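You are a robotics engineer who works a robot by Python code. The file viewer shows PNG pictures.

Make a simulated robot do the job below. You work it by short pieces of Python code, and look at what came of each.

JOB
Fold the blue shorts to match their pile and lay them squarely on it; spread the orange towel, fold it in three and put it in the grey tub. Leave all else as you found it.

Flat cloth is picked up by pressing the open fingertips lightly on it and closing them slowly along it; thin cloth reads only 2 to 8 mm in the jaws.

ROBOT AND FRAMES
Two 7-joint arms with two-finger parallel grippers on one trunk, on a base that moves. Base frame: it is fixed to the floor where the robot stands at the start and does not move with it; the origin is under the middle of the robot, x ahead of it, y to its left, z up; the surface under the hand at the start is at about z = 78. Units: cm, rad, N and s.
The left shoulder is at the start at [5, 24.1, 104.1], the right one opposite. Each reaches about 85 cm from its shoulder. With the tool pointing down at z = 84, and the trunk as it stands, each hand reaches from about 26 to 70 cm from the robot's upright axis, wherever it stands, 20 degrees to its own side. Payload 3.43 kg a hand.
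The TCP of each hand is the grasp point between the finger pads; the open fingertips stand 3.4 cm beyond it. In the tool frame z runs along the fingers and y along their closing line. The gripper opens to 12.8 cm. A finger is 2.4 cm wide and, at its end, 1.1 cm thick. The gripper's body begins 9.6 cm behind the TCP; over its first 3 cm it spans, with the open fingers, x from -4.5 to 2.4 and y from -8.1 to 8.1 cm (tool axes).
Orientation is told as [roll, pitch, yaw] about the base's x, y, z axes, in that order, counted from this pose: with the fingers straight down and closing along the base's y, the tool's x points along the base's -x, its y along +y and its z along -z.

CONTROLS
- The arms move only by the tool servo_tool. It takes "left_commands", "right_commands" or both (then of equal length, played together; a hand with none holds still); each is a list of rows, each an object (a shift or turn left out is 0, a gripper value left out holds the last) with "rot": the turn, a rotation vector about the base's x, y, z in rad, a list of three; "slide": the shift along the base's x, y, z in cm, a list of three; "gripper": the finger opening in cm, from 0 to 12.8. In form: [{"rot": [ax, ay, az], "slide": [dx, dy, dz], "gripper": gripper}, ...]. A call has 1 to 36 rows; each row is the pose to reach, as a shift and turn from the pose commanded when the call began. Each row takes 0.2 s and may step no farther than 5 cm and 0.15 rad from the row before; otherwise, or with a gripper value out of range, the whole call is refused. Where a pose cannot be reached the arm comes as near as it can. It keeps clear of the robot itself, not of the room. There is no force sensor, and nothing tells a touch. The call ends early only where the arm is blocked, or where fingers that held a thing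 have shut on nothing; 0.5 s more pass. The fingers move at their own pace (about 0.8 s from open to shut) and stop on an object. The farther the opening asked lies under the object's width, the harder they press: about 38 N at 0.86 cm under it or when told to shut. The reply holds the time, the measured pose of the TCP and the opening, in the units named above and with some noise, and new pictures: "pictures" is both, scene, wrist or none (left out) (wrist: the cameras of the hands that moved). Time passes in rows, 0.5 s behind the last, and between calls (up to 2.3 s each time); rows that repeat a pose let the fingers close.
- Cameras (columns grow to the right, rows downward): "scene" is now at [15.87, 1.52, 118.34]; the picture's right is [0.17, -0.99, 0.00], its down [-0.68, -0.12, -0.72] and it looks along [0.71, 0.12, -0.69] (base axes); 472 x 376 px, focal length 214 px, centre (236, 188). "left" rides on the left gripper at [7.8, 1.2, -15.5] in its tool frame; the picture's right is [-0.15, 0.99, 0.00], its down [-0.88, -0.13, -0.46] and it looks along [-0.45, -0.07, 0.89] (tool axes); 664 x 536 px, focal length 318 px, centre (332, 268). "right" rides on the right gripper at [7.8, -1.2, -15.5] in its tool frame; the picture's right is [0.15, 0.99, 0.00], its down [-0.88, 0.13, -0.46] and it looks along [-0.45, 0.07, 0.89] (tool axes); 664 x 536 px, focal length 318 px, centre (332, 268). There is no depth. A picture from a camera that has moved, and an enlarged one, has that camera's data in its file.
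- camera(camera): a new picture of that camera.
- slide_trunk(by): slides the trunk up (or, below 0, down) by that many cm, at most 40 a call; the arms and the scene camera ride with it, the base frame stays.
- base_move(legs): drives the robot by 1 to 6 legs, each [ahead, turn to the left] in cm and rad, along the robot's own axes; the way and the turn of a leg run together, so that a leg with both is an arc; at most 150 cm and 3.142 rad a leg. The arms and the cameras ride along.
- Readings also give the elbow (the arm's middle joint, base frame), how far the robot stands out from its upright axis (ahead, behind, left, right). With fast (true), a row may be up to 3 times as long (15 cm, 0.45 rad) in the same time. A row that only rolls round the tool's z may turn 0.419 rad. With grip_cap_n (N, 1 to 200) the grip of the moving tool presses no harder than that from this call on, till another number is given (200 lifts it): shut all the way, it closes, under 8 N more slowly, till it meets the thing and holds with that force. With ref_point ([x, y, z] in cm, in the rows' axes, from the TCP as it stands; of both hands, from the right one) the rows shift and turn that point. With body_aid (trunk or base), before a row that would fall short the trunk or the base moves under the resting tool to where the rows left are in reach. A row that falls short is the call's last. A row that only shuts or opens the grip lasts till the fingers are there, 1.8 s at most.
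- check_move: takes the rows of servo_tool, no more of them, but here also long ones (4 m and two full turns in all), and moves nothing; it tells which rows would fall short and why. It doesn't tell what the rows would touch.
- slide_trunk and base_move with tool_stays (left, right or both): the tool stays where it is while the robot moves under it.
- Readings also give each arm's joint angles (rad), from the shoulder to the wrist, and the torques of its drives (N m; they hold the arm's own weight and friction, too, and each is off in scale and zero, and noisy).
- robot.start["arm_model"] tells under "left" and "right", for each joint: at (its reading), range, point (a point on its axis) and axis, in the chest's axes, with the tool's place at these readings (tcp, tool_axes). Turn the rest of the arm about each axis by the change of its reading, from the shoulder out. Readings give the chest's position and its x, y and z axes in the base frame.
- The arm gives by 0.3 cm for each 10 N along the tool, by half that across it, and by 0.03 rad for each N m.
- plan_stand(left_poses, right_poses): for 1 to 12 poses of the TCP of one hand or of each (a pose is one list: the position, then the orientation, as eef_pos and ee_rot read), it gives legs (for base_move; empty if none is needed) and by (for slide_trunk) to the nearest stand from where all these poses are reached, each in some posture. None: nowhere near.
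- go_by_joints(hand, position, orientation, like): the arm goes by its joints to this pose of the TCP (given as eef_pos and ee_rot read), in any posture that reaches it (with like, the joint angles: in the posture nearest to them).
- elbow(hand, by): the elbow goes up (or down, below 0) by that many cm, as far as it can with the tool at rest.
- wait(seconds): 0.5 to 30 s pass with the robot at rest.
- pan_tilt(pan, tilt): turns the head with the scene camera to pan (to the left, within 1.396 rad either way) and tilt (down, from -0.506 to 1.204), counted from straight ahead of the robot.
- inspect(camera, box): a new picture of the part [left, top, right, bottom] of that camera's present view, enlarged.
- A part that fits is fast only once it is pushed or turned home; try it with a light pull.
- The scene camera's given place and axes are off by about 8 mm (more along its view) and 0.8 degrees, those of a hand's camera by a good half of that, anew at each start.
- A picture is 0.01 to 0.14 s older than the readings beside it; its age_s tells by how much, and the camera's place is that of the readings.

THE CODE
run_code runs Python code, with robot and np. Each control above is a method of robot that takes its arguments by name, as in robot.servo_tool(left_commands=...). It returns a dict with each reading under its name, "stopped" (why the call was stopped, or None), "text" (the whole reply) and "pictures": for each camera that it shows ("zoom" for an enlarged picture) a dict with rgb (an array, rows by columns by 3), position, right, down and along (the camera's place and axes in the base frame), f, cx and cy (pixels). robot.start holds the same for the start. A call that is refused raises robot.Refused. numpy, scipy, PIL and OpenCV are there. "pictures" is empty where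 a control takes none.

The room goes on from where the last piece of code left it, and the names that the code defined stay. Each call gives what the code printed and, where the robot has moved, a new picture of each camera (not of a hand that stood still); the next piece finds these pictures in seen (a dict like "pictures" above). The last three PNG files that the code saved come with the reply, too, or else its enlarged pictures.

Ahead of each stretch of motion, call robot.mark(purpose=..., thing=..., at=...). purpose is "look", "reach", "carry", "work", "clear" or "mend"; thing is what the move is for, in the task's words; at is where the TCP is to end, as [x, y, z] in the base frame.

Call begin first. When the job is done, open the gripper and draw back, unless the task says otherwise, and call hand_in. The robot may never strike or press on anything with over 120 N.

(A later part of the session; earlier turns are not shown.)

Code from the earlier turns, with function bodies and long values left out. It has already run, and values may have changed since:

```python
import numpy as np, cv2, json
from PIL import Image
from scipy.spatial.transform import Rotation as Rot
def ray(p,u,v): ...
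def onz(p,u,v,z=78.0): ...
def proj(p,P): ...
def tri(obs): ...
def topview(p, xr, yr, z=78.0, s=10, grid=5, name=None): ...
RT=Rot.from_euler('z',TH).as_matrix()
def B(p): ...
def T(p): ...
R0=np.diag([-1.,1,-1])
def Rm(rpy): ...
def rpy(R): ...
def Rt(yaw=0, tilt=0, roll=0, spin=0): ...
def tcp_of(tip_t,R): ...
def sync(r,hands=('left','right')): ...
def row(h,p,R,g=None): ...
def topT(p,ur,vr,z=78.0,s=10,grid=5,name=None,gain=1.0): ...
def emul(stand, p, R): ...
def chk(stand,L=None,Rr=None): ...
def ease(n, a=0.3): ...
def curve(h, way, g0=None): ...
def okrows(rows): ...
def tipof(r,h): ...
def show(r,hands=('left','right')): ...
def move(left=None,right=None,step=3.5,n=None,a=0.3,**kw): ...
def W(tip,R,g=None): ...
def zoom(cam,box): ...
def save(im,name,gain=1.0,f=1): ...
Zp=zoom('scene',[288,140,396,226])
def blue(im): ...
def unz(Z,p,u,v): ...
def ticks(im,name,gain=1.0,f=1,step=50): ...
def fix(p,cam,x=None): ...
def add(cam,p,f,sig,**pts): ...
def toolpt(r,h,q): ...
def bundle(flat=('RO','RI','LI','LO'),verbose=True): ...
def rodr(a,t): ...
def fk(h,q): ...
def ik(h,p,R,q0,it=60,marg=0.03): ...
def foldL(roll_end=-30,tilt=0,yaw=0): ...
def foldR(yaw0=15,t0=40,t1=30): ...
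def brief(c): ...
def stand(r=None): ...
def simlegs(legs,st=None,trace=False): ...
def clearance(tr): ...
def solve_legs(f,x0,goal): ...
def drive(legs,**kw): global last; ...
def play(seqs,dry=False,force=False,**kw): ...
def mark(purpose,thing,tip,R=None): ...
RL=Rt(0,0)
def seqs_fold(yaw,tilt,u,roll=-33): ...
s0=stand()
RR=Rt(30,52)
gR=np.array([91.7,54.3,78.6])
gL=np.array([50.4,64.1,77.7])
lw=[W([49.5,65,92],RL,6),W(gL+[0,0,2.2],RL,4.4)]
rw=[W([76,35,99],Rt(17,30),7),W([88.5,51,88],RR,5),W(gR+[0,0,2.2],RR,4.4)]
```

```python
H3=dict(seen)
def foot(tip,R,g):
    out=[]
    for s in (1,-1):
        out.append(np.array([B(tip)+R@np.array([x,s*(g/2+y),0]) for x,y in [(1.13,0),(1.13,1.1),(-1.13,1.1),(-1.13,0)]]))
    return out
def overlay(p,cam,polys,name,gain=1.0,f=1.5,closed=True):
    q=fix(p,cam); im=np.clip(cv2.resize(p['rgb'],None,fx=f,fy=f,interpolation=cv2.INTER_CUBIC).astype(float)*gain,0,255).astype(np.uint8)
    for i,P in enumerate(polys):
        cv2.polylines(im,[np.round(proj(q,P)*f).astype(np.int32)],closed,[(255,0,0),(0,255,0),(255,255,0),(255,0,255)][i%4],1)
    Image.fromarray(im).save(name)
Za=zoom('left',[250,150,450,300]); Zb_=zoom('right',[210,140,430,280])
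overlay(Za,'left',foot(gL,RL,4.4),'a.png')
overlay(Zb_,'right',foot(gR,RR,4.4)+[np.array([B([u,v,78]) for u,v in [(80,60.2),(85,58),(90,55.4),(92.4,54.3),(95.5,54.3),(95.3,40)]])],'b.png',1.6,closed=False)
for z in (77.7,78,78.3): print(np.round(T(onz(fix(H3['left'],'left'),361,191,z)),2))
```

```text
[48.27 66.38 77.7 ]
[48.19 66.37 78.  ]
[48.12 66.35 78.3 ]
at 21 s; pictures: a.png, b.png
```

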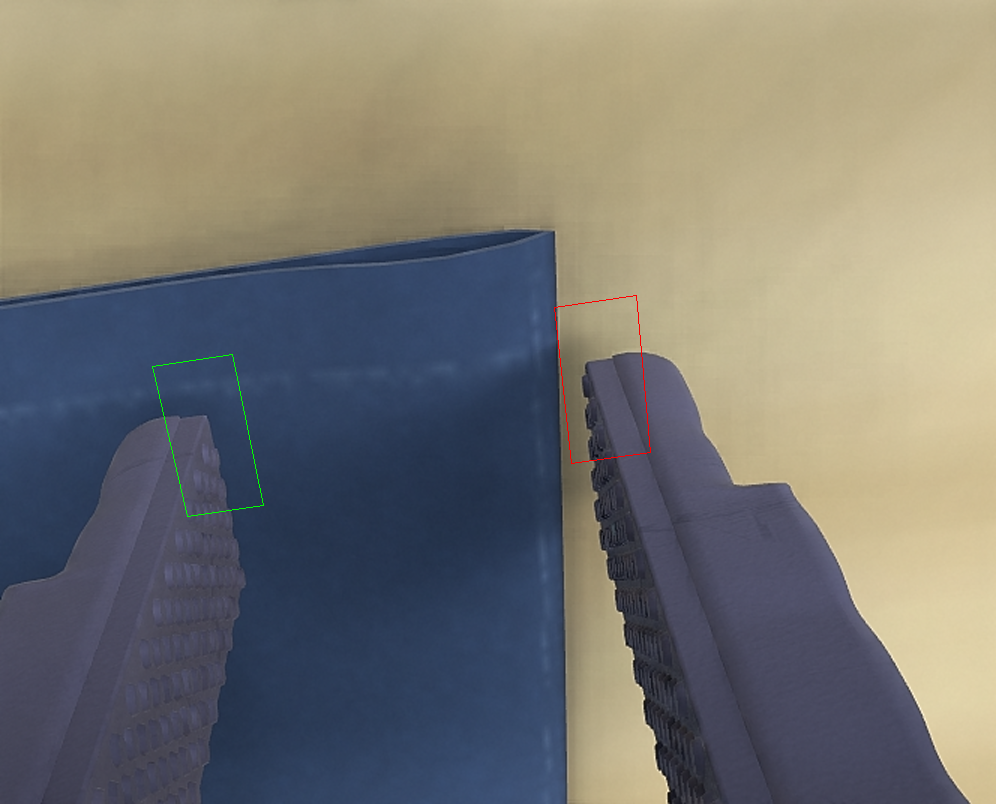

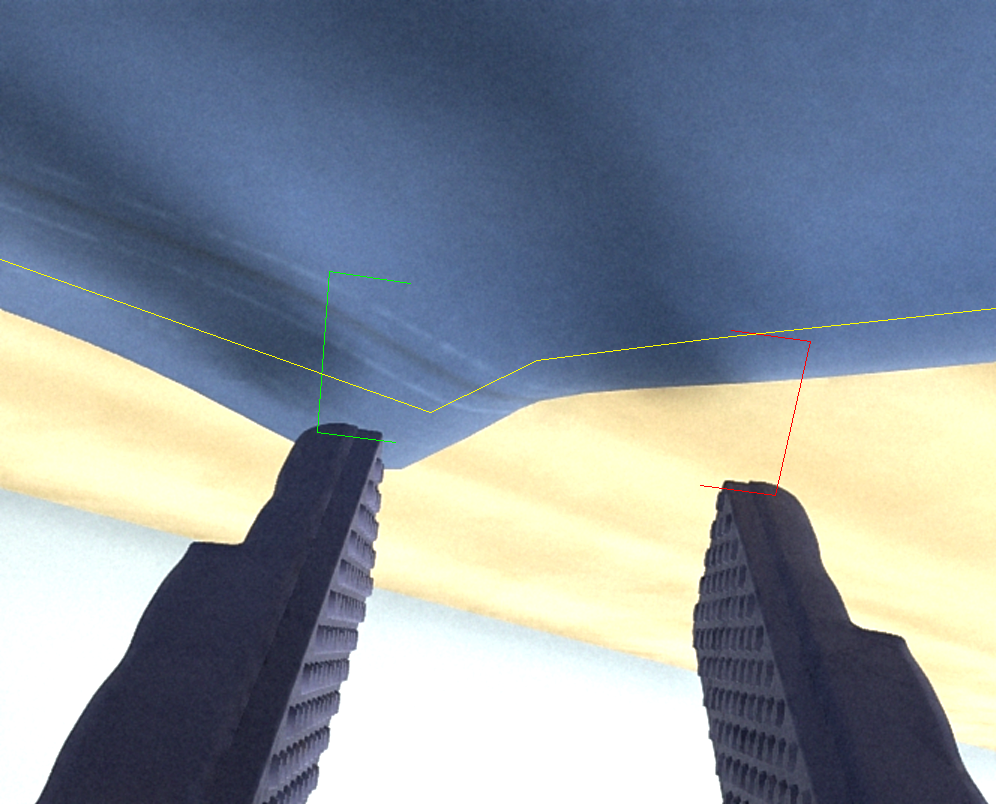

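```python
gR=np.array([92.0,53.6,78.5]); gL=np.array([50.4,64.1,77.6])
mark('reach','blue shorts: left edge at hem and waistband',gL,RL)
r=move([W(gL,RL)],[W(gR,RR)],n=4,pictures='wrist')
```

```text
left tip(T) [50.35 63.99 78.17] err [-0.08 -0.08  0.57] rerr 0.014 gap 4.36 q [2.094, 1.189, -2.128, 2.211, -1.456, 1.396, -2.309] tau [5.76, -2.07, 1.68, 0.25, -0.17, -0.14, -0.04] elb [ 29.  85. 110.]
right tip(T) [91.99 53.68 79.18] err [-0.04  0.07  0.65] rerr 0.014 gap 4.19 q [1.538, -0.251, -1.986, 0.595, -1.908, 0.545, -2.302] tau [12.53, 0.18, 2.66, -1.32, 0.3, 0.53, 0.19] elb [ 55.  21. 102.]
t 22.0 chest z 104.06 {}
at 22 s; pictures: scene, right, left
```

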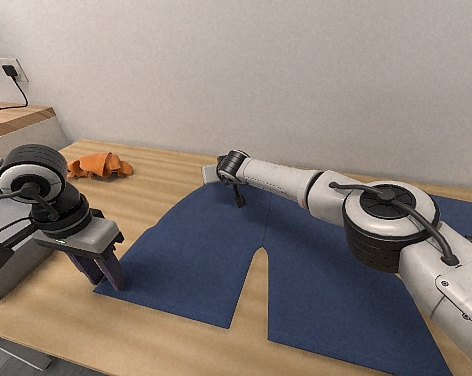

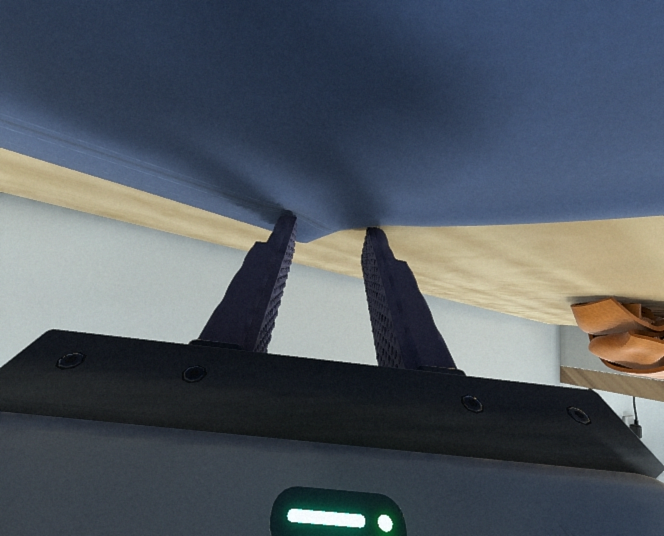

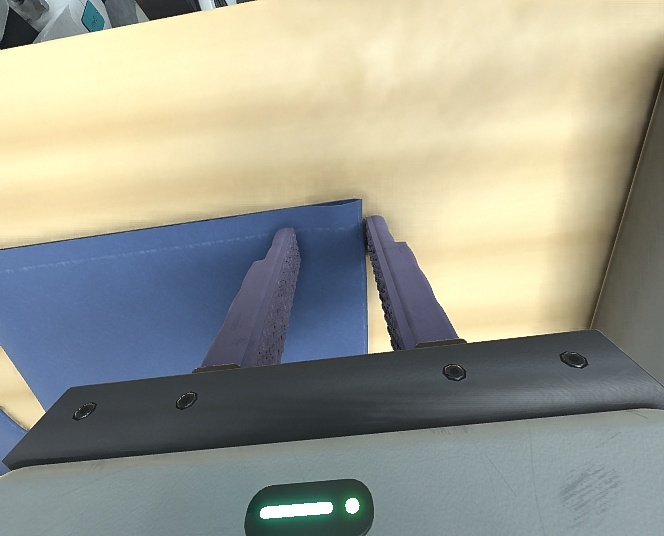

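```python
def pinch_seq(tip,R,g0,shift,dz=0.0,gs=None):
    # shift: horizontal travel of the hand (table axes) while the jaws go from g0 to shut
    gs=gs or [g for g in np.arange(g0-0.5,1.35,-0.5)]+[0.8,0,0,0]
    return [(tcp_of(np.array(tip)+np.array(shift)*min(1,(g0-g)/g0)+[0,0,dz],R),R,float(g)) for g in gs]
sL=pinch_seq(gL,RL,4.4,[0,-1.5,0],0.25); sR=pinch_seq(gR,RR,4.4,[0.6,-1.05,0],0.3)
mark('reach','blue shorts: pinch the left edge',gL+[0,-1.5,0.25],RL)
r=play({'left':sL,'right':sR},pictures='wrist')
save(zoom('left',[250,150,450,300]),'a.png',1.2); save(zoom('right',[230,150,430,300]),'b.png',1.8)
```

```text
left tip(T) [50.5  62.6  78.24] err [0.05 0.01 0.39] rerr 0.014 gap 0.41 q [2.084, 1.143, -2.112, 2.229, -1.457, 1.384, -2.241] tau [6.28, -2.56, 2.82, 0.34, 0.93, -0.17, -0.08] elb [ 30.  85. 110.]
right tip(T) [92.47 52.82 79.25] err [-0.14  0.25  0.43] rerr 0.011 gap 0.4 q [1.545, -0.218, -1.981, 0.623, -1.897, 0.534, -2.314] tau [16.46, 0.82, 3.26, -3.39, -0.11, 0.44, -0.02] elb [ 55.  20. 102.]
t 24.1 chest z 104.05 {}
at 24 s; pictures: scene, right, left, a.png, b.png
```

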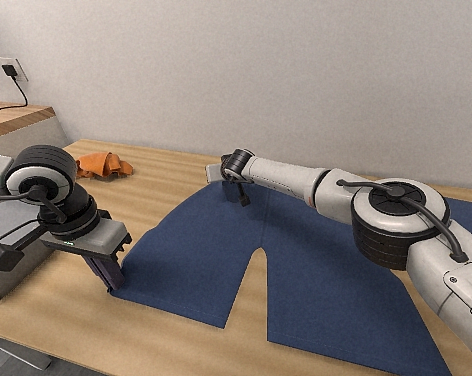

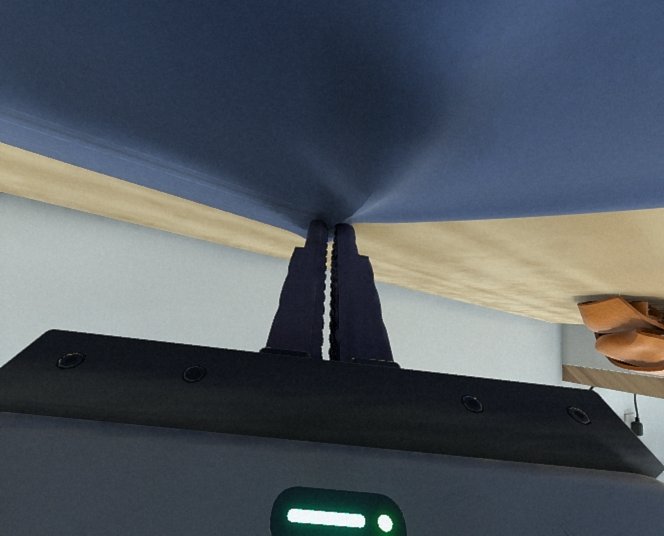

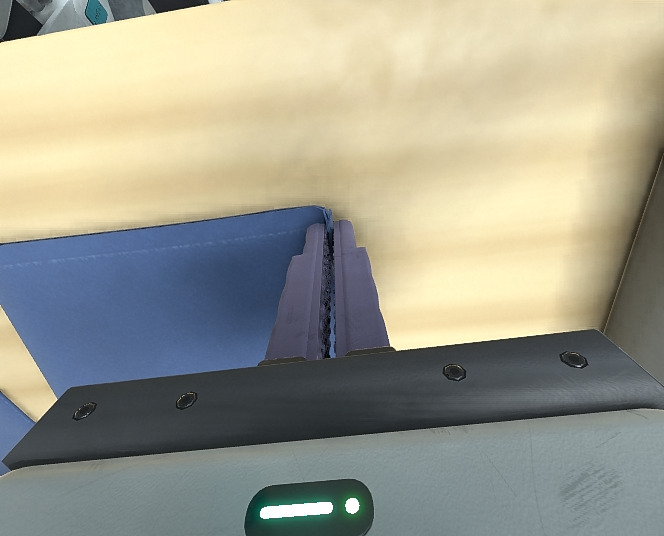

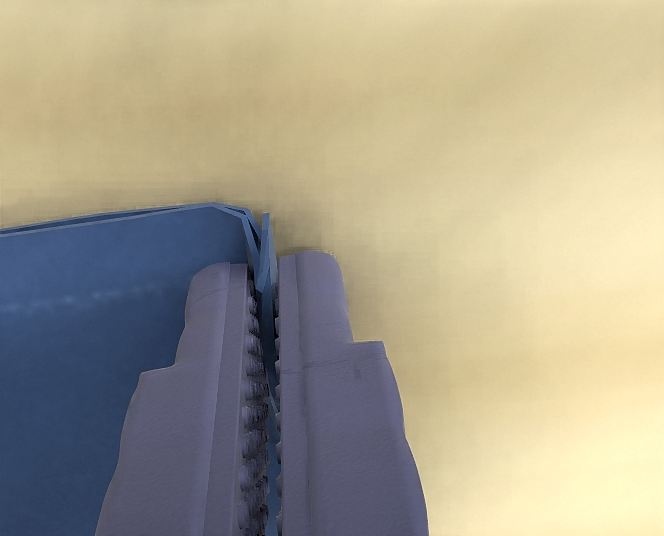

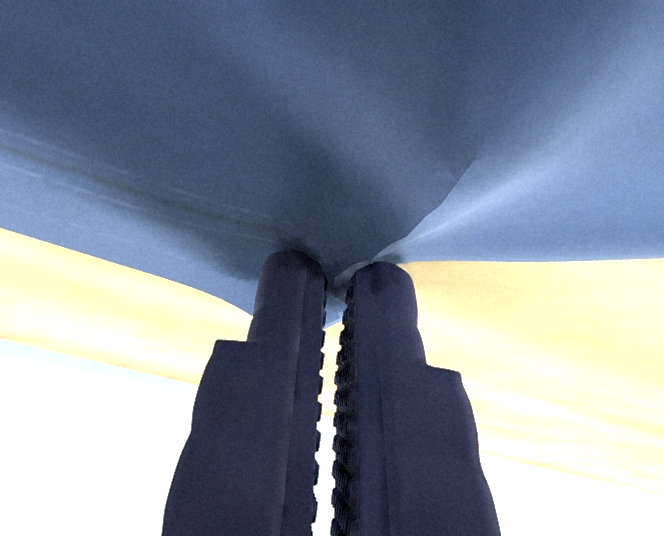

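```python
lw=[W([50.4,61,81.5],RL),W([50.5,50,91],RL),W([50.6,34.7,96.5],Rt(0,0,-10))]
rw=[W([92.6,51.5,81],Rt(29,51)),W([92.9,44,86.5],Rt(20,47)),W([93.1,34.7,90],Rt(10,42))]
mark('work','blue shorts: fold left half onto right',[50.4,7.3,80.2],Rt(0,0,-33))
r=move(lw,rw,step=3.2,a=0.25,pictures='both')
```

```text
left tip(T) [50.63 34.7  96.53] err [ 0.01 -0.02  0.03] rerr 0.005 gap 0.4 q [2.283, 0.384, -1.689, 1.887, -0.859, 1.361, -1.819] tau [12.92, 1.39, 4.98, -3.73, 0.36, -0.32, -0.07] elb [ 42.  68. 123.]
right tip(T) [93.08 34.67 90.  ] err [-0.03 -0.05 -0.01] rerr 0.005 gap 0.38 q [1.876, 0.161, -1.936, 1.063, -1.752, 0.969, -2.154] tau [20.3, 0.6, 6.6, -4.54, -0.38, -0.65, 0.02] elb [ 56.   8. 113.]
t 27.5 chest z 104.09 {}
at 28 s; pictures: scene, right, left
```

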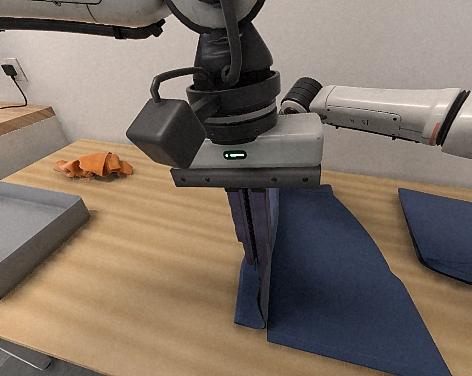

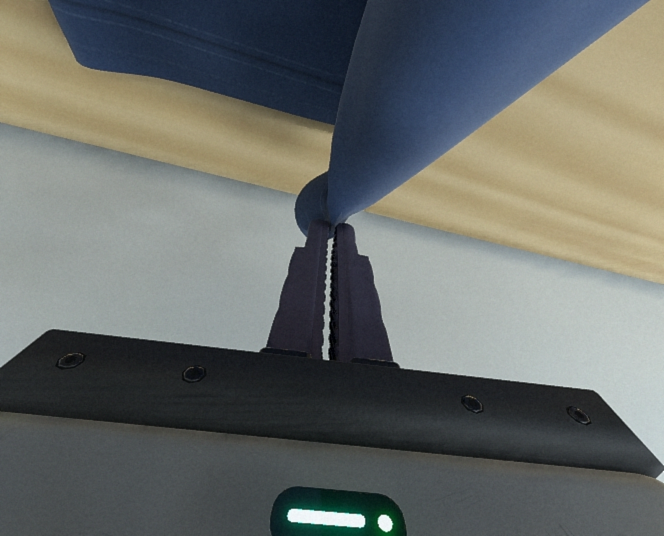

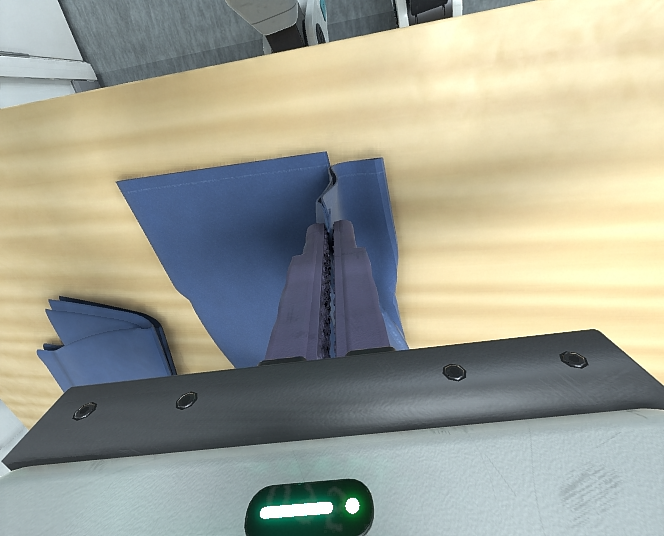

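```python
save(zoom('left',[270,130,430,260]),'a.png',1.4,1.3); save(zoom('scene',[205,230,325,350]),'b.png',1.8,2)
for k,(u,v) in dict(RO=(117,182),RI=(327,152),c=(383,158)).items(): print(k,np.round(T(onz(fix(seen['left'],'left'),u,v,78.2)),2))
print(np.round(T(onz(fix(seen['right'],'right'),78,66,78.8)),2))
```

```text
RO [48.2  3.3 78.2]
RI [47.87 31.45 78.2 ]
c [49.22 37.49 78.2 ]
[96.9  15.72 78.8 ]
at 28 s; pictures: a.png, b.png
```

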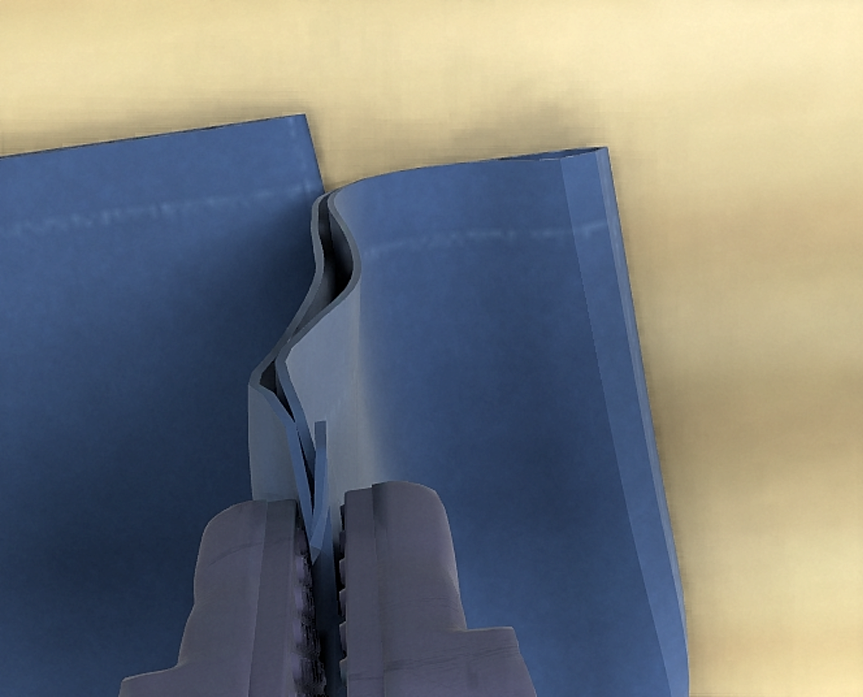

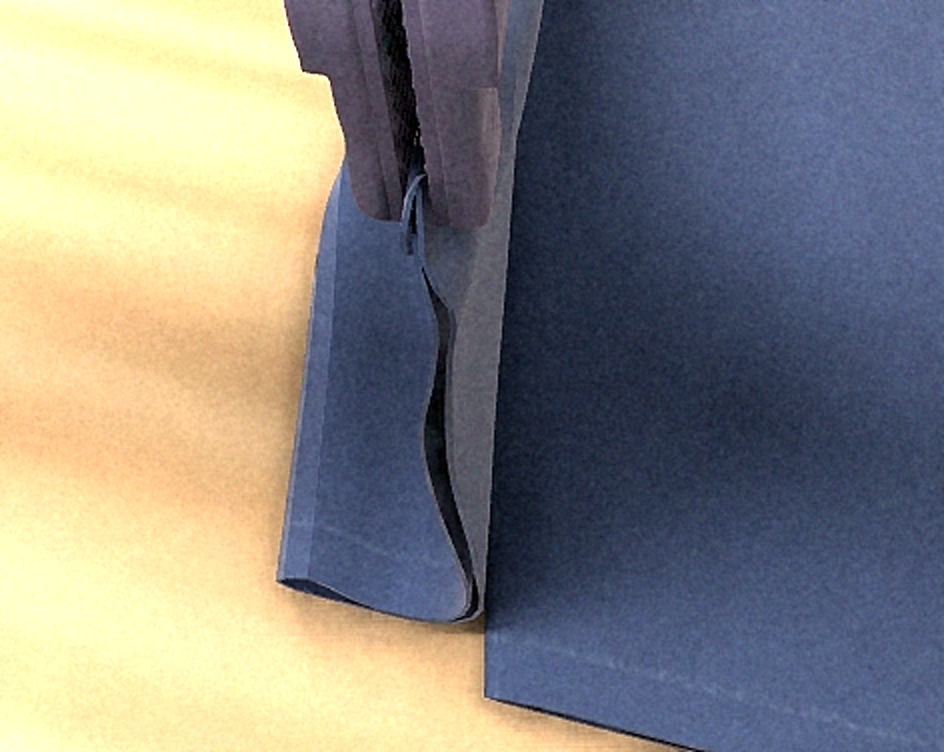

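```python
RLe=Rt(0,0,-34); RRe=Rt(-12,36)
lw=[W([50.9,29.5,100.2],Rt(0,0,-15)),W([50.6,18,91.3],Rt(0,0,-26)),W([50.4,7.5,80.5],RLe)]
rw=[W([93.1,31.3,91],Rt(5,40)),W([93.1,24.8,86.2],Rt(-4,38)),W([93.1,18.2,80.1],RRe)]
mark('work','blue shorts: fold left half onto right',[50.4,7.5,80.5],RLe)
r=move(lw,rw,step=3.0,a=0.25,pictures='both')
```

```text
left tip(T) [50.53  7.5  80.55] err [ 0.12 -0.    0.05] rerr 0.006 gap 0.41 q [1.962, -0.23, -1.915, 1.639, -1.215, 0.55, -1.522] tau [12.99, 1.25, 6.8, -0.5, 0.66, -1.48, -0.01] elb [ 49.  50. 115.]
right tip(T) [92.96 18.17 80.19] err [-0.15 -0.04  0.09] rerr 0.004 gap 0.38 q [1.808, 0.374, -2.084, 1.183, -1.824, 1.014, -1.848] tau [19.51, 0.17, 5.92, -4.04, -0.63, -0.7, 0.13] elb [ 56.   2. 110.]
t 31.8 chest z 104.05 {}
at 32 s; pictures: scene, right, left
```

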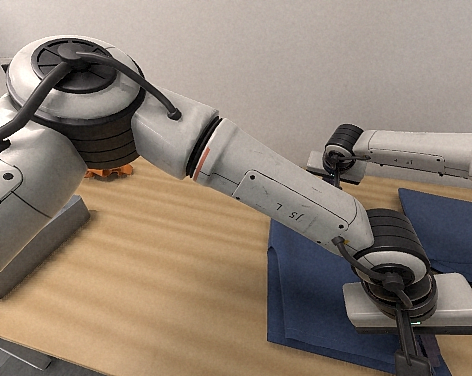

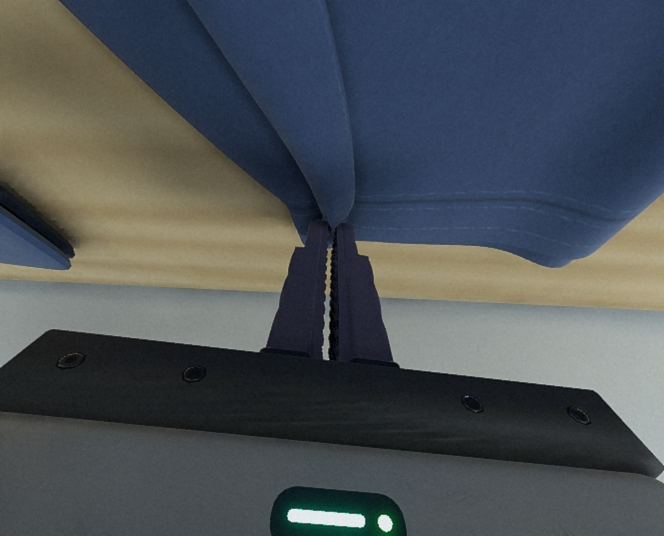

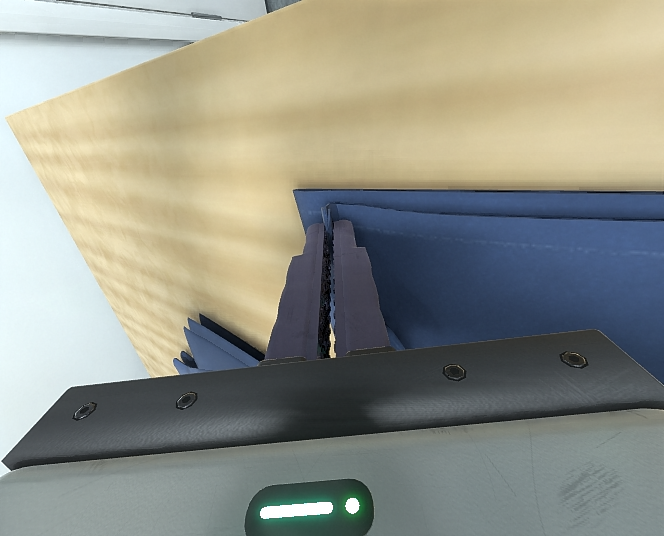

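```python
H4=dict(seen)
save(zoom('left',[270,150,470,310]),'a.png',1.5,1.3); z=zoom('scene',[250,205,420,376]); save(z,'b.png',2.0,2)
topT(fix(z,'scene'),(44,78),(5,42),z=78.4,s=20,name='c.png',gain=2)
```

```text
at 32 s; pictures: a.png, b.png, c.png
```

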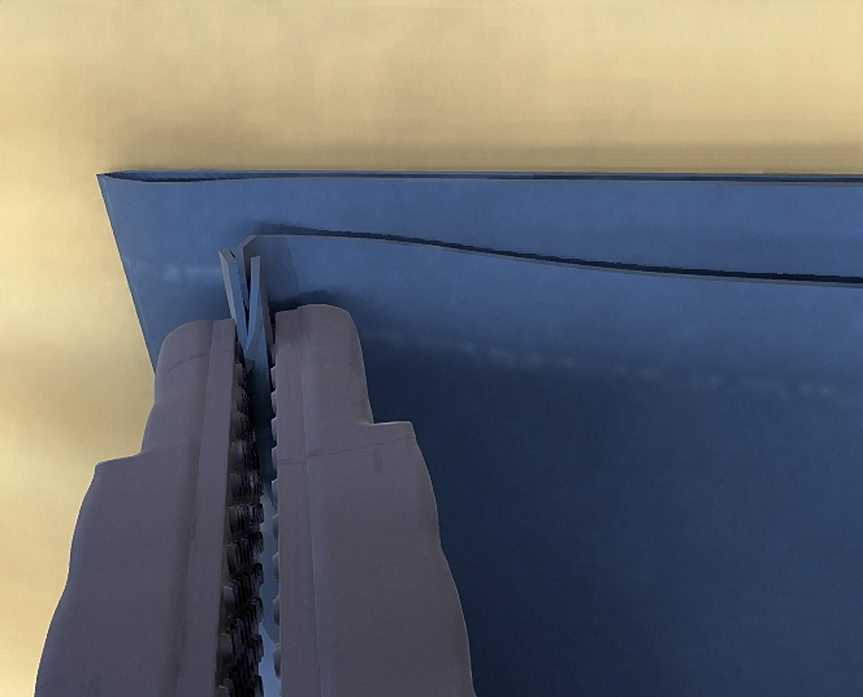

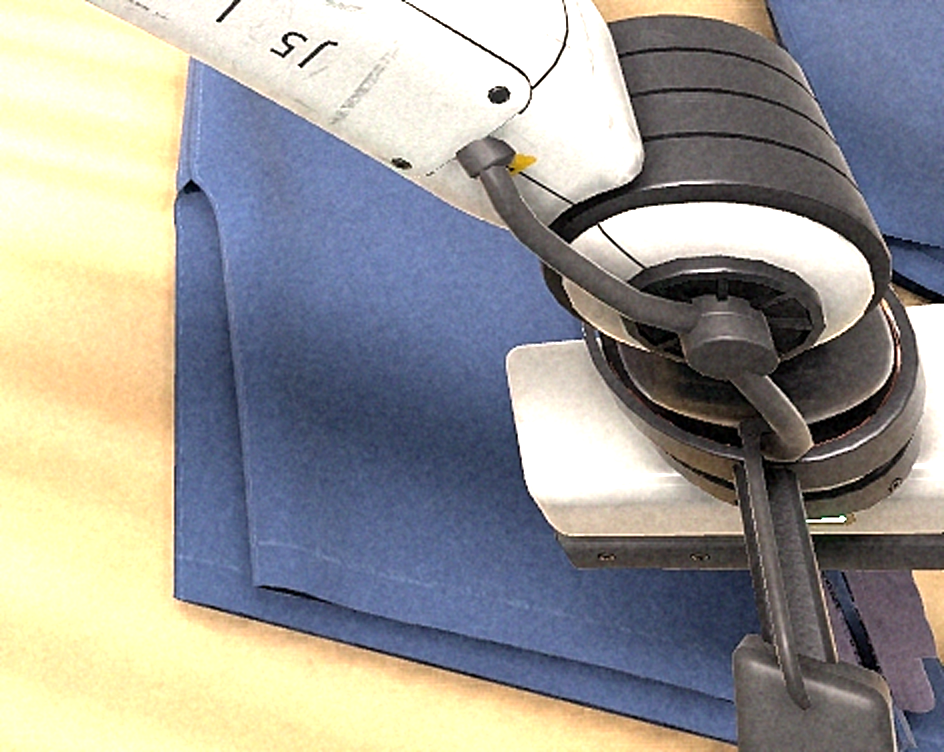

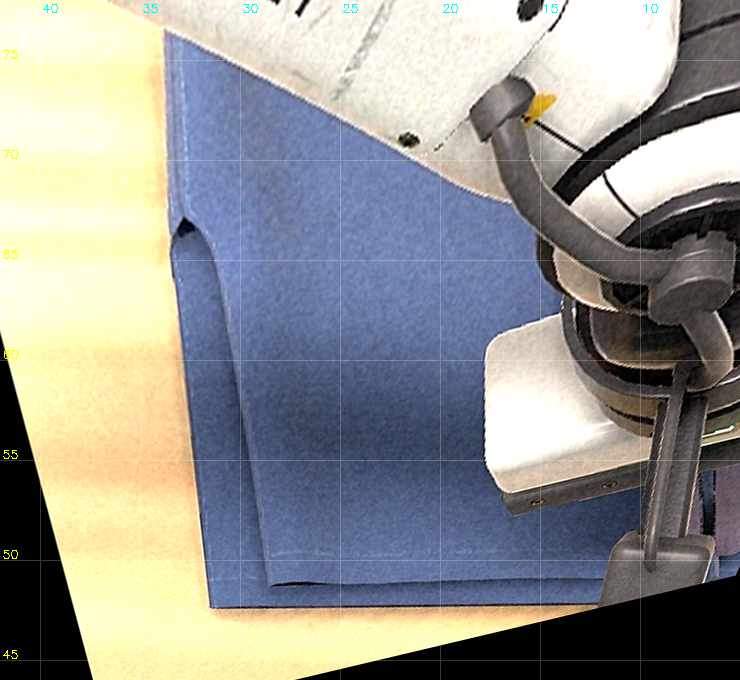

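```python
lw=[W([50.6,18.5,92.5],Rt(0,0,-26)),W([50.8,28,101.8],Rt(0,0,-16)),W([50.8,32,103.2],Rt(0,0,-12))]
rw=[W([93.0,25,86.8],Rt(-4,38)),W([92.8,30.5,92],Rt(4,40)),W([92.7,32.8,92.8],Rt(6,40))]
mark('mend','blue shorts: line up the two legs',[50.1,10.4,80.5],Rt(0,0,-28))
r=move(lw,rw,step=3.2,a=0.3,pictures='both')
save(zoom('scene',[205,230,335,360]),'b.png',1.8,2)
```

```text
left tip(T) [ 50.78  32.01 103.25] err [-0.03  0.01  0.05] rerr 0.003 gap 0.4 q [2.334, 0.311, -1.592, 1.693, -0.77, 1.484, -1.84] tau [12.61, 1.17, 4.71, -4.67, 0.37, -0.2, -0.06] elb [ 41.  66. 125.]
right tip(T) [92.66 32.81 92.82] err [-0.03  0.02  0.03] rerr 0.004 gap 0.34 q [1.923, 0.157, -1.913, 1.026, -1.686, 1.075, -2.169] tau [19.37, 0.87, 6.4, -3.96, -0.51, -0.7, 0.04] elb [ 56.   8. 114.]
t 35.4 chest z 104.09 {}
at 36 s; pictures: scene, right, left, b.png
```

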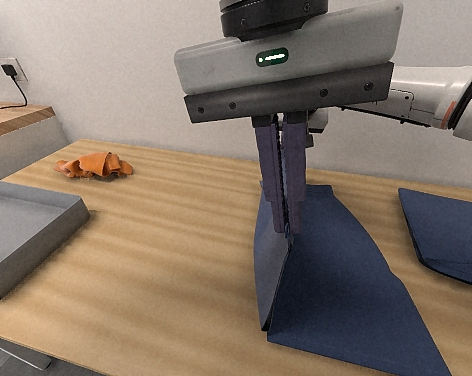

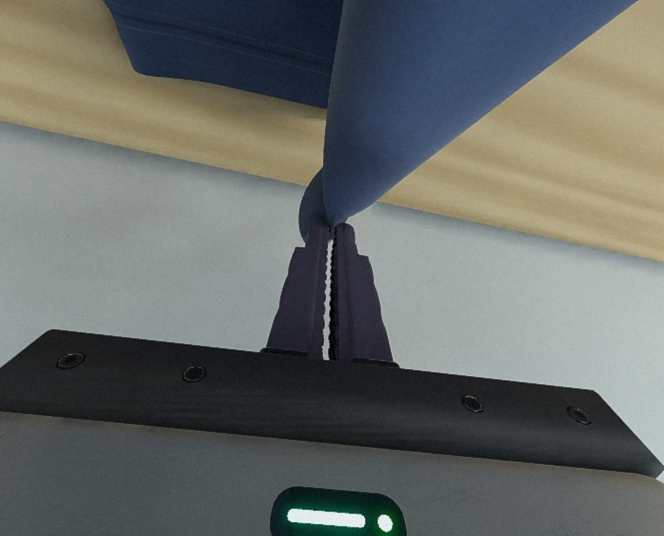

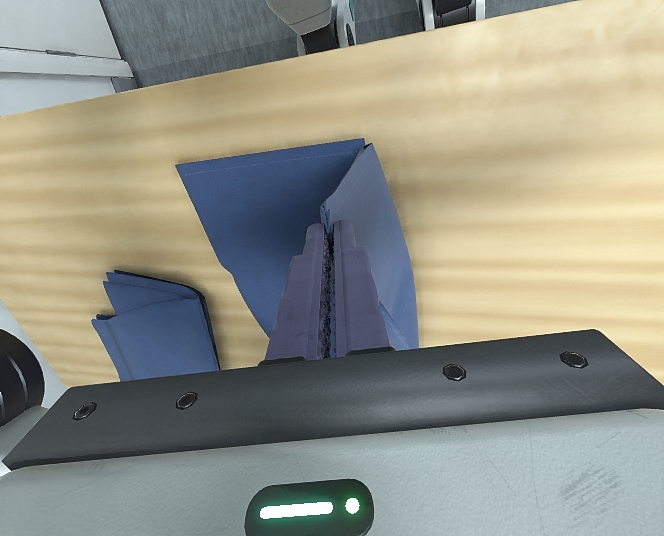

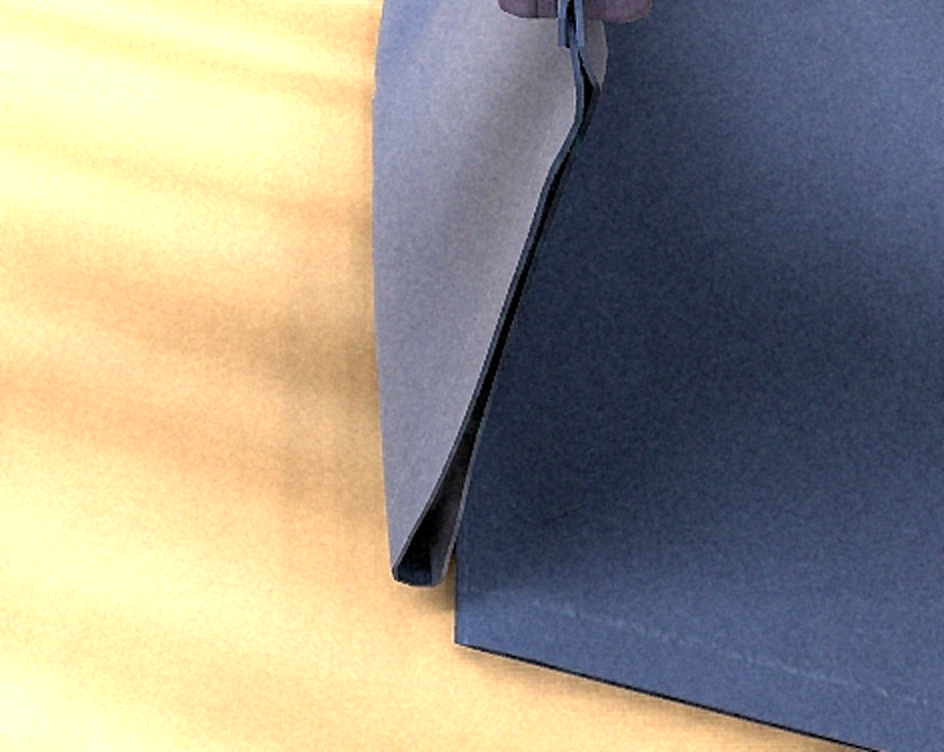

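```python
RLe=Rt(0,0,-27); RRe=Rt(-12,35)
lw=[W([50.4,29.5,101.3],Rt(0,0,-13)),W([50.1,19.5,91.2],Rt(0,0,-20)),W([49.9,10.0,80.4],RLe)]
rw=[W([92.7,31.3,91.6],Rt(4,40)),W([92.7,25.2,86.2],Rt(-4,38)),W([92.8,19.2,80.1],RRe)]
mark('mend','blue shorts: line up the two legs',[49.9,10.0,80.4],RLe)
r=move(lw,rw,step=3.0,a=0.3,pictures='both')
z=zoom('scene',[250,205,420,376]); topT(fix(z,'scene'),(44,78),(5,42),z=78.5,s=20,name='c.png',gain=2)
```

```text
left tip(T) [50.07  9.98 80.35] err [ 0.15 -0.04 -0.04] rerr 0.008 gap 0.4 q [2.005, -0.237, -1.895, 1.639, -1.161, 0.682, -1.532] tau [12.61, 1.97, 6.47, -1.55, 0.64, -1.12, -0.01] elb [ 49.  50. 116.]
right tip(T) [92.7  19.19 80.23] err [-0.1  -0.02  0.12] rerr 0.004 gap 0.36 q [1.808, 0.347, -2.08, 1.161, -1.792, 1.026, -1.862] tau [19.41, 0.21, 6.29, -4.26, -0.56, -0.48, 0.07] elb [ 56.   2. 110.]
t 39.4 chest z 104.07 {}
at 39 s; pictures: scene, right, left, c.png
```

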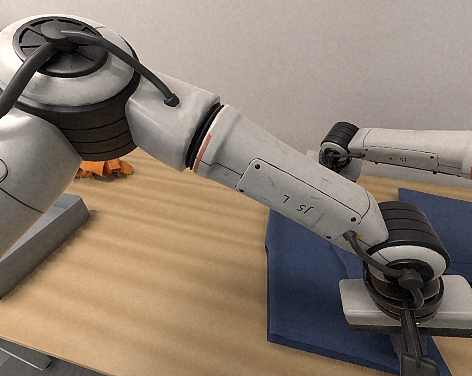

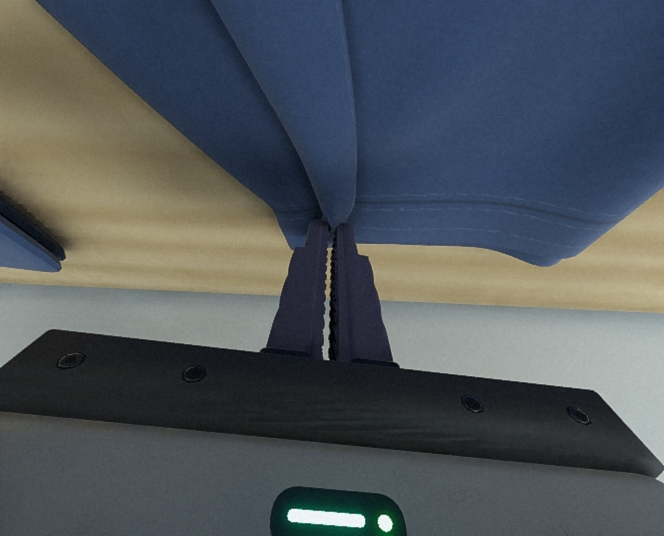

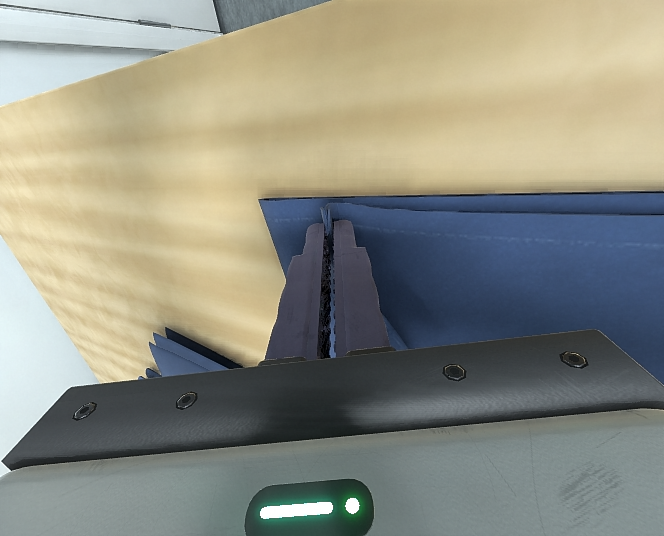

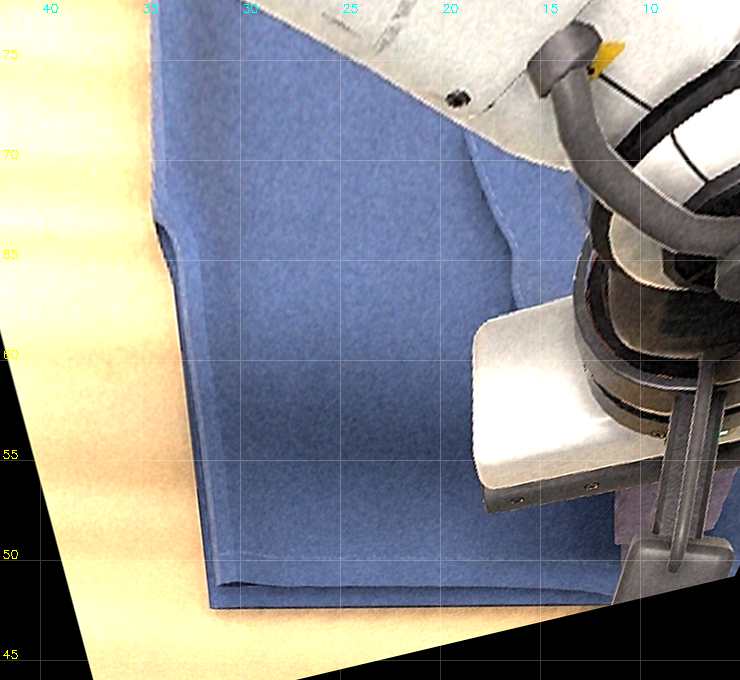

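```python
lw=[W([49.9,9.6,80.5],RLe,2.4),W([49.9,6.5,80.8],Rt(0,0,-34),2.6),W([50.2,4.3,82],Rt(0,0,-39),2.6)]
rw=[W([92.8,18.8,80.1],RRe,2.4),W([92.6,16.3,80.3],RRe,2.6),W([92.2,14.3,81.5],RRe,2.6)]
sL=[(tcp_of([49.9,10,80.5],RLe),RLe,1.6),(tcp_of([49.9,9.8,80.6],RLe),RLe,2.4),(tcp_of([49.9,9.4,80.6],RLe),RLe,2.4)]
sR=[(tcp_of([92.8,19.2,80.1],RRe),RRe,1.6),(tcp_of([92.8,19.0,80.1],RRe),RRe,2.4),(tcp_of([92.8,18.7,80.1],RRe),RRe,2.4)]
for k,s in enumerate([0.2,0.45,0.7,0.9,1]):
    Rl=Rt(0,0,-27-12*s); sL.append((tcp_of([49.9,9.4-5.2*s,80.6+1.2*s*s],Rl),Rl,2.4)); sR.append((tcp_of([92.8-0.5*s,18.7-4.2*s,80.1+1.0*s*s],RRe),RRe,2.4))
mark('clear','blue shorts',[49.9,4.2,81.8],Rt(0,0,-39))
r=play({'left':sL,'right':sR},pictures='both')
```

```text
left tip(T) [49.92  4.22 81.84] err [0.03 0.02 0.04] rerr 0.002 gap 2.39 q [1.953, -0.272, -1.906, 1.604, -1.229, 0.468, -1.499] tau [13.22, 2.73, 5.87, -2.37, -0.09, -1.02, -0.01] elb [ 49.  49. 114.]
right tip(T) [92.27 14.45 81.08] err [-0.03 -0.05 -0.03] rerr 0.001 gap 2.36 q [1.847, 0.476, -2.093, 1.257, -1.805, 1.012, -1.895] tau [18.39, -0.27, 7.14, -3.61, -0.24, -0.49, -0.05] elb [ 55.  -2. 111.]
t 41.5 chest z 104.15 {}
at 41 s; pictures: scene, right, left
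```

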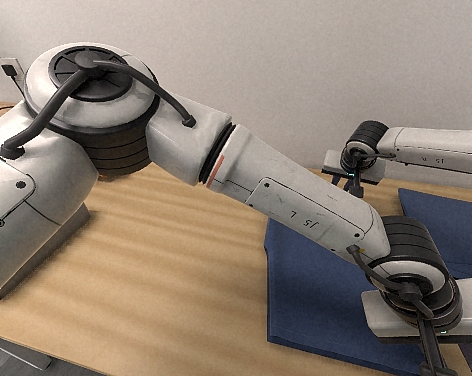

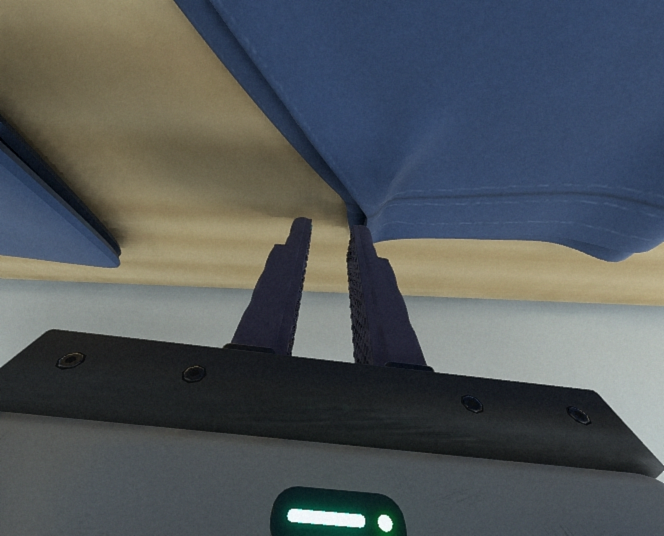

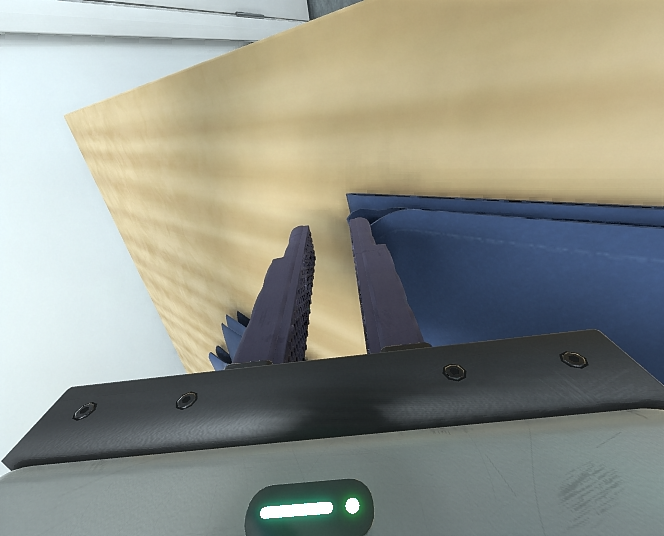

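```python
def Rf(psi,a=0,b=0,spin=0):
    E=lambda ax,d: Rot.from_euler(ax,d,degrees=True).as_matrix()
    return RT@E('z',psi)@E('x',b)@E('y',-a)@R0@E('z',spin)
Zpf=fix(Zp,'scene')
for n,(u,v) in dict(FL=(180,97),FR=(820,222),F=(65,432),D=(875,490)).items(): print(n,[np.round(T(onz(Zpf,u/2,v/2,z)),1) for z in (79.7,80.1,80.5)])
PSI=-7.7; e1=np.array([np.cos(np.radians(PSI)),np.sin(np.radians(PSI)),0]); e2=np.array([-e1[1],e1[0],0]); ez=np.array([0,0,1.])
def chk2(L,Rr):
    kw={}
    for h,seq in (('left',L),('right',Rr)):
        if seq: kw[h+'_commands']=[row(h,*(emul(st,tcp_of(t,R),R) if st is not None else (tcp_of(t,R),R)),g=3) for st,t,R in seq]
    return robot.check_move(**kw)
def transfer(s1,s2,aL,aR,bL0,bL1,bR0,bR1):
    endL=np.array([94.8,-5.7,82.5]); endR=endL-22.2*e1
    sm=tuple((np.array(s1)+np.array(s2))/2)
    L=[(None,[52,25,95],Rt(0,0,-15)),(None,[58,52,98],Rf(45,aL)),(s1,[66,31.5,90],Rf(90,aL)),(s1,[68.3,31.5,78.6],Rf(90,aL)),(s1,[66,29,106],Rf(88,aL,bL0*.6)),
       (sm,[80,5,107],Rf(40,aL,bL0)),(s2,endL-23*e2+25*ez,Rf(PSI,aL,bL0)),(s2,endL-12*e2+12*ez,Rf(PSI,aL,(bL0+bL1)/2)),(s2,endL,Rf(PSI,aL,bL1)),(s2,endL+4*e2+3*ez,Rf(PSI,aL,bL1))]
    Rr=[(None,[85,8,92],Rt(-20,30)),(None,[66,12,98],Rf(135,aR*.5,0,180)),(s1,[66,9.3,90],Rf(90,aR,0,180)),(s1,[68.3,9.3,79],Rf(90,aR,0,180)),(s1,[65.3,6.8,106],Rf(88,aR,bR0*.6,180)),
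       (sm,[63,-9.3,107],Rf(40,aR,bR0,180)),(s2,endR-23*e2+25*ez,Rf(PSI,aR,bR0,180)),(s2,endR-12*e2+12*ez,Rf(PSI,aR,(bR0+bR1)/2,180)),(s2,endR,Rf(PSI,aR,bR1,180)),(s2,endR+4*e2+3*ez,Rf(PSI,aR,bR1,180))]
    return L,Rr
for s1,s2 in [((17,-2,5,0),(17,-2,-28,0)),((17,-2,5,8),(17,-2,-28,8)),((17,-8,5,6),(17,-8,-22,6)),((18,-12,10,6),(18,-12,-12,6))]:
    for aL,aR in [(15,30),(25,35),(30,45)]:
        print(s1,s2,aL,aR,brief(chk2(*transfer(s1,s2,aL,aR,-40,-35,-15,-10))))
```

```text
FL [array([99. , -4.4, 79.7]), array([98.2, -4.3, 80.1]), array([97.4, -4.2, 80.5])]
FR [array([ 95.2, -30.7,  79.7]), array([ 94.4, -30.3,  80.1]), array([ 93.6, -30. ,  80.5])]
F [array([71.1, -0.6, 79.7]), array([70.6, -0.5, 80.1]), array([70. , -0.5, 80.5])]
D [array([ 75.7, -27.8,  79.7]), array([ 75.1, -27.5,  80.1]), array([ 74.5, -27.2,  80.5])]
(17, -2, 5, 0) (17, -2, -28, 0) 15 30 L:row 7, 8|row 7: the arm is stretched|3.7 R:row 8, 9, 10|row 8: the arm would meet the robot's body|0.7
(17, -2, 5, 0) (17, -2, -28, 0) 25 35 L:row 7|row 7: the arm is stretched|0.3 R:row 9, 10|row 9: the arm would meet the robot's body|15.7
(17, -2, 5, 0) (17, -2, -28, 0) 30 45 R:row 9, 10|row 9: the arm would meet the robot's body|12.5
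(17, -2, 5, 8) (17, -2, -28, 8) 15 30 L:row 7, 8|row 7: the arm is stretched|1.7 R:row 9, 10|row 9: the arm would meet the robot's body|15.5
(17, -2, 5, 8) (17, -2, -28, 8) 25 35 R:row 9, 10|row 9: the arm would meet the robot's body|13.7
(17, -2, 5, 8) (17, -2, -28, 8) 30 45 R:row 9, 10|row 9: the arm would meet the robot's body|11.6
(17, -8, 5, 6) (17, -8, -22, 6) 15 30 L:row 7, 8, 10|row 7: the arm is stretched|2.1 R:row 8, 9, 10|row 8: the arm would meet the robot's body|2.1
(17, -8, 5, 6) (17, -8, -22, 6) 25 35 R:row 8, 9, 10|row 8: the arm would meet the robot's body|0.8
(17, -8, 5, 6) (17, -8, -22, 6) 30 45 R:row 9, 10|row 9: the arm would meet the robot's body|15.8
(18, -12, 10, 6) (18, -12, -12, 6) 15 30 L:row 7, 8, 9, 10|row 7: the arm is stretched|4.0 R:row 9, 10|row 9: the arm would meet the robot's body|14.8
(18, -12, 10, 6) (18, -12, -12, 6) 25 35 R:row 9, 10|row 9: the arm would meet the robot's body|13.6
(18, -12, 10, 6) (18, -12, -12, 6) 30 45 R:row 9, 10|row 9: the arm would meet the robot's body|13.6
at 41 s; pictures: scene
```

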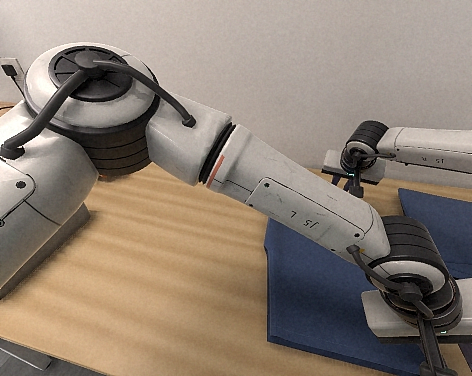

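```python
res=[]
for u,v,h in [(18.5,-10,-5),(18.2,-6,-10),(17.8,-3,-15),(17.8,0,-15),(17.3,2,-22),(17.3,5,-22),(16.5,8,-28)]:
    for dz in (0,7):
        for aL,aR,bR1 in [(35,25,0),(35,35,8),(40,25,10)]:
            b=brief(chk2(*transfer((u,v,8,dz),(u,v,h,dz),aL,aR,-45,-35,-10,bR1)))
            print((u,v,h,dz),aL,aR,bR1,b)
```

```text
(18.5, -10, -5, 0) 35 25 0 R:row 10|row 10: the arm would meet the robot's body|2.9
(18.5, -10, -5, 0) 35 35 8 OK
(18.5, -10, -5, 0) 40 25 10 OK
(18.5, -10, -5, 7) 35 25 0 R:row 10|row 10: the arm would meet the robot's body|3.0
(18.5, -10, -5, 7) 35 35 8 OK
(18.5, -10, -5, 7) 40 25 10 OK
(18.2, -6, -10, 0) 35 25 0 R:row 10|row 10: the arm would meet the robot's body|2.0
(18.2, -6, -10, 0) 35 35 8 OK
(18.2, -6, -10, 0) 40 25 10 OK
(18.2, -6, -10, 7) 35 25 0 R:row 10|row 10: the arm would meet the robot's body|3.0
(18.2, -6, -10, 7) 35 35 8 OK
(18.2, -6, -10, 7) 40 25 10 OK
(17.8, -3, -15, 0) 35 25 0 R:row 10|row 10: the arm would meet the robot's body|3.6
(17.8, -3, -15, 0) 35 35 8 OK
(17.8, -3, -15, 0) 40 25 10 OK
(17.8, -3, -15, 7) 35 25 0 R:row 10|row 10: the arm would meet the robot's body|2.5
(17.8, -3, -15, 7) 35 35 8 OK
(17.8, -3, -15, 7) 40 25 10 OK
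(17.8, 0, -15, 0) 35 25 0 L:row 7|row 7: the arm is stretched|1.3
(17.8, 0, -15, 0) 35 35 8 L:row 7|row 7: the arm is stretched|1.3
(17.8, 0, -15, 0) 40 25 10 OK
(17.8, 0, -15, 7) 35 25 0 OK
(17.8, 0, -15, 7) 35 35 8 OK
(17.8, 0, -15, 7) 40 25 10 OK
(17.3, 2, -22, 0) 35 25 0 R:row 10|row 10: the arm would meet the robot's body|3.6
(17.3, 2, -22, 0) 35 35 8 OK
(17.3, 2, -22, 0) 40 25 10 OK
(17.3, 2, -22, 7) 35 25 0 R:row 10|row 10: the arm would meet the robot's body|4.7
(17.3, 2, -22, 7) 35 35 8 OK
(17.3, 2, -22, 7) 40 25 10 OK
(17.3, 5, -22, 0) 35 25 0 L:row 7|row 7: the arm is stretched|1.6
(17.3, 5, -22, 0) 35 35 8 L:row 7|row 7: the arm is stretched|1.6
(17.3, 5, -22, 0) 40 25 10 L:row 7|row 7: the arm is stretched|0.4
(17.3, 5, -22, 7) 35 25 0 OK
(17.3, 5, -22, 7) 35 35 8 OK
(17.3, 5, -22, 7) 40 25 10 OK
(16.5, 8, -28, 0) 35 25 0 L:row 7|row 7: the arm is stretched|1.5 R:row 10|row 10: the arm would meet the robot's body|2.5
(16.5, 8, -28, 0) 35 35 8 L:row 7|row 7: the arm is stretched|1.5
(16.5, 8, -28, 0) 40 25 10 L:row 7|row 7: the arm is stretched|0.4
(16.5, 8, -28, 7) 35 25 0 R:row 10|row 10: the arm would meet the robot's body|2.5
(16.5, 8, -28, 7) 35 35 8 OK
(16.5, 8, -28, 7) 40 25 10 OK
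at 41 s; pictures: scene
```

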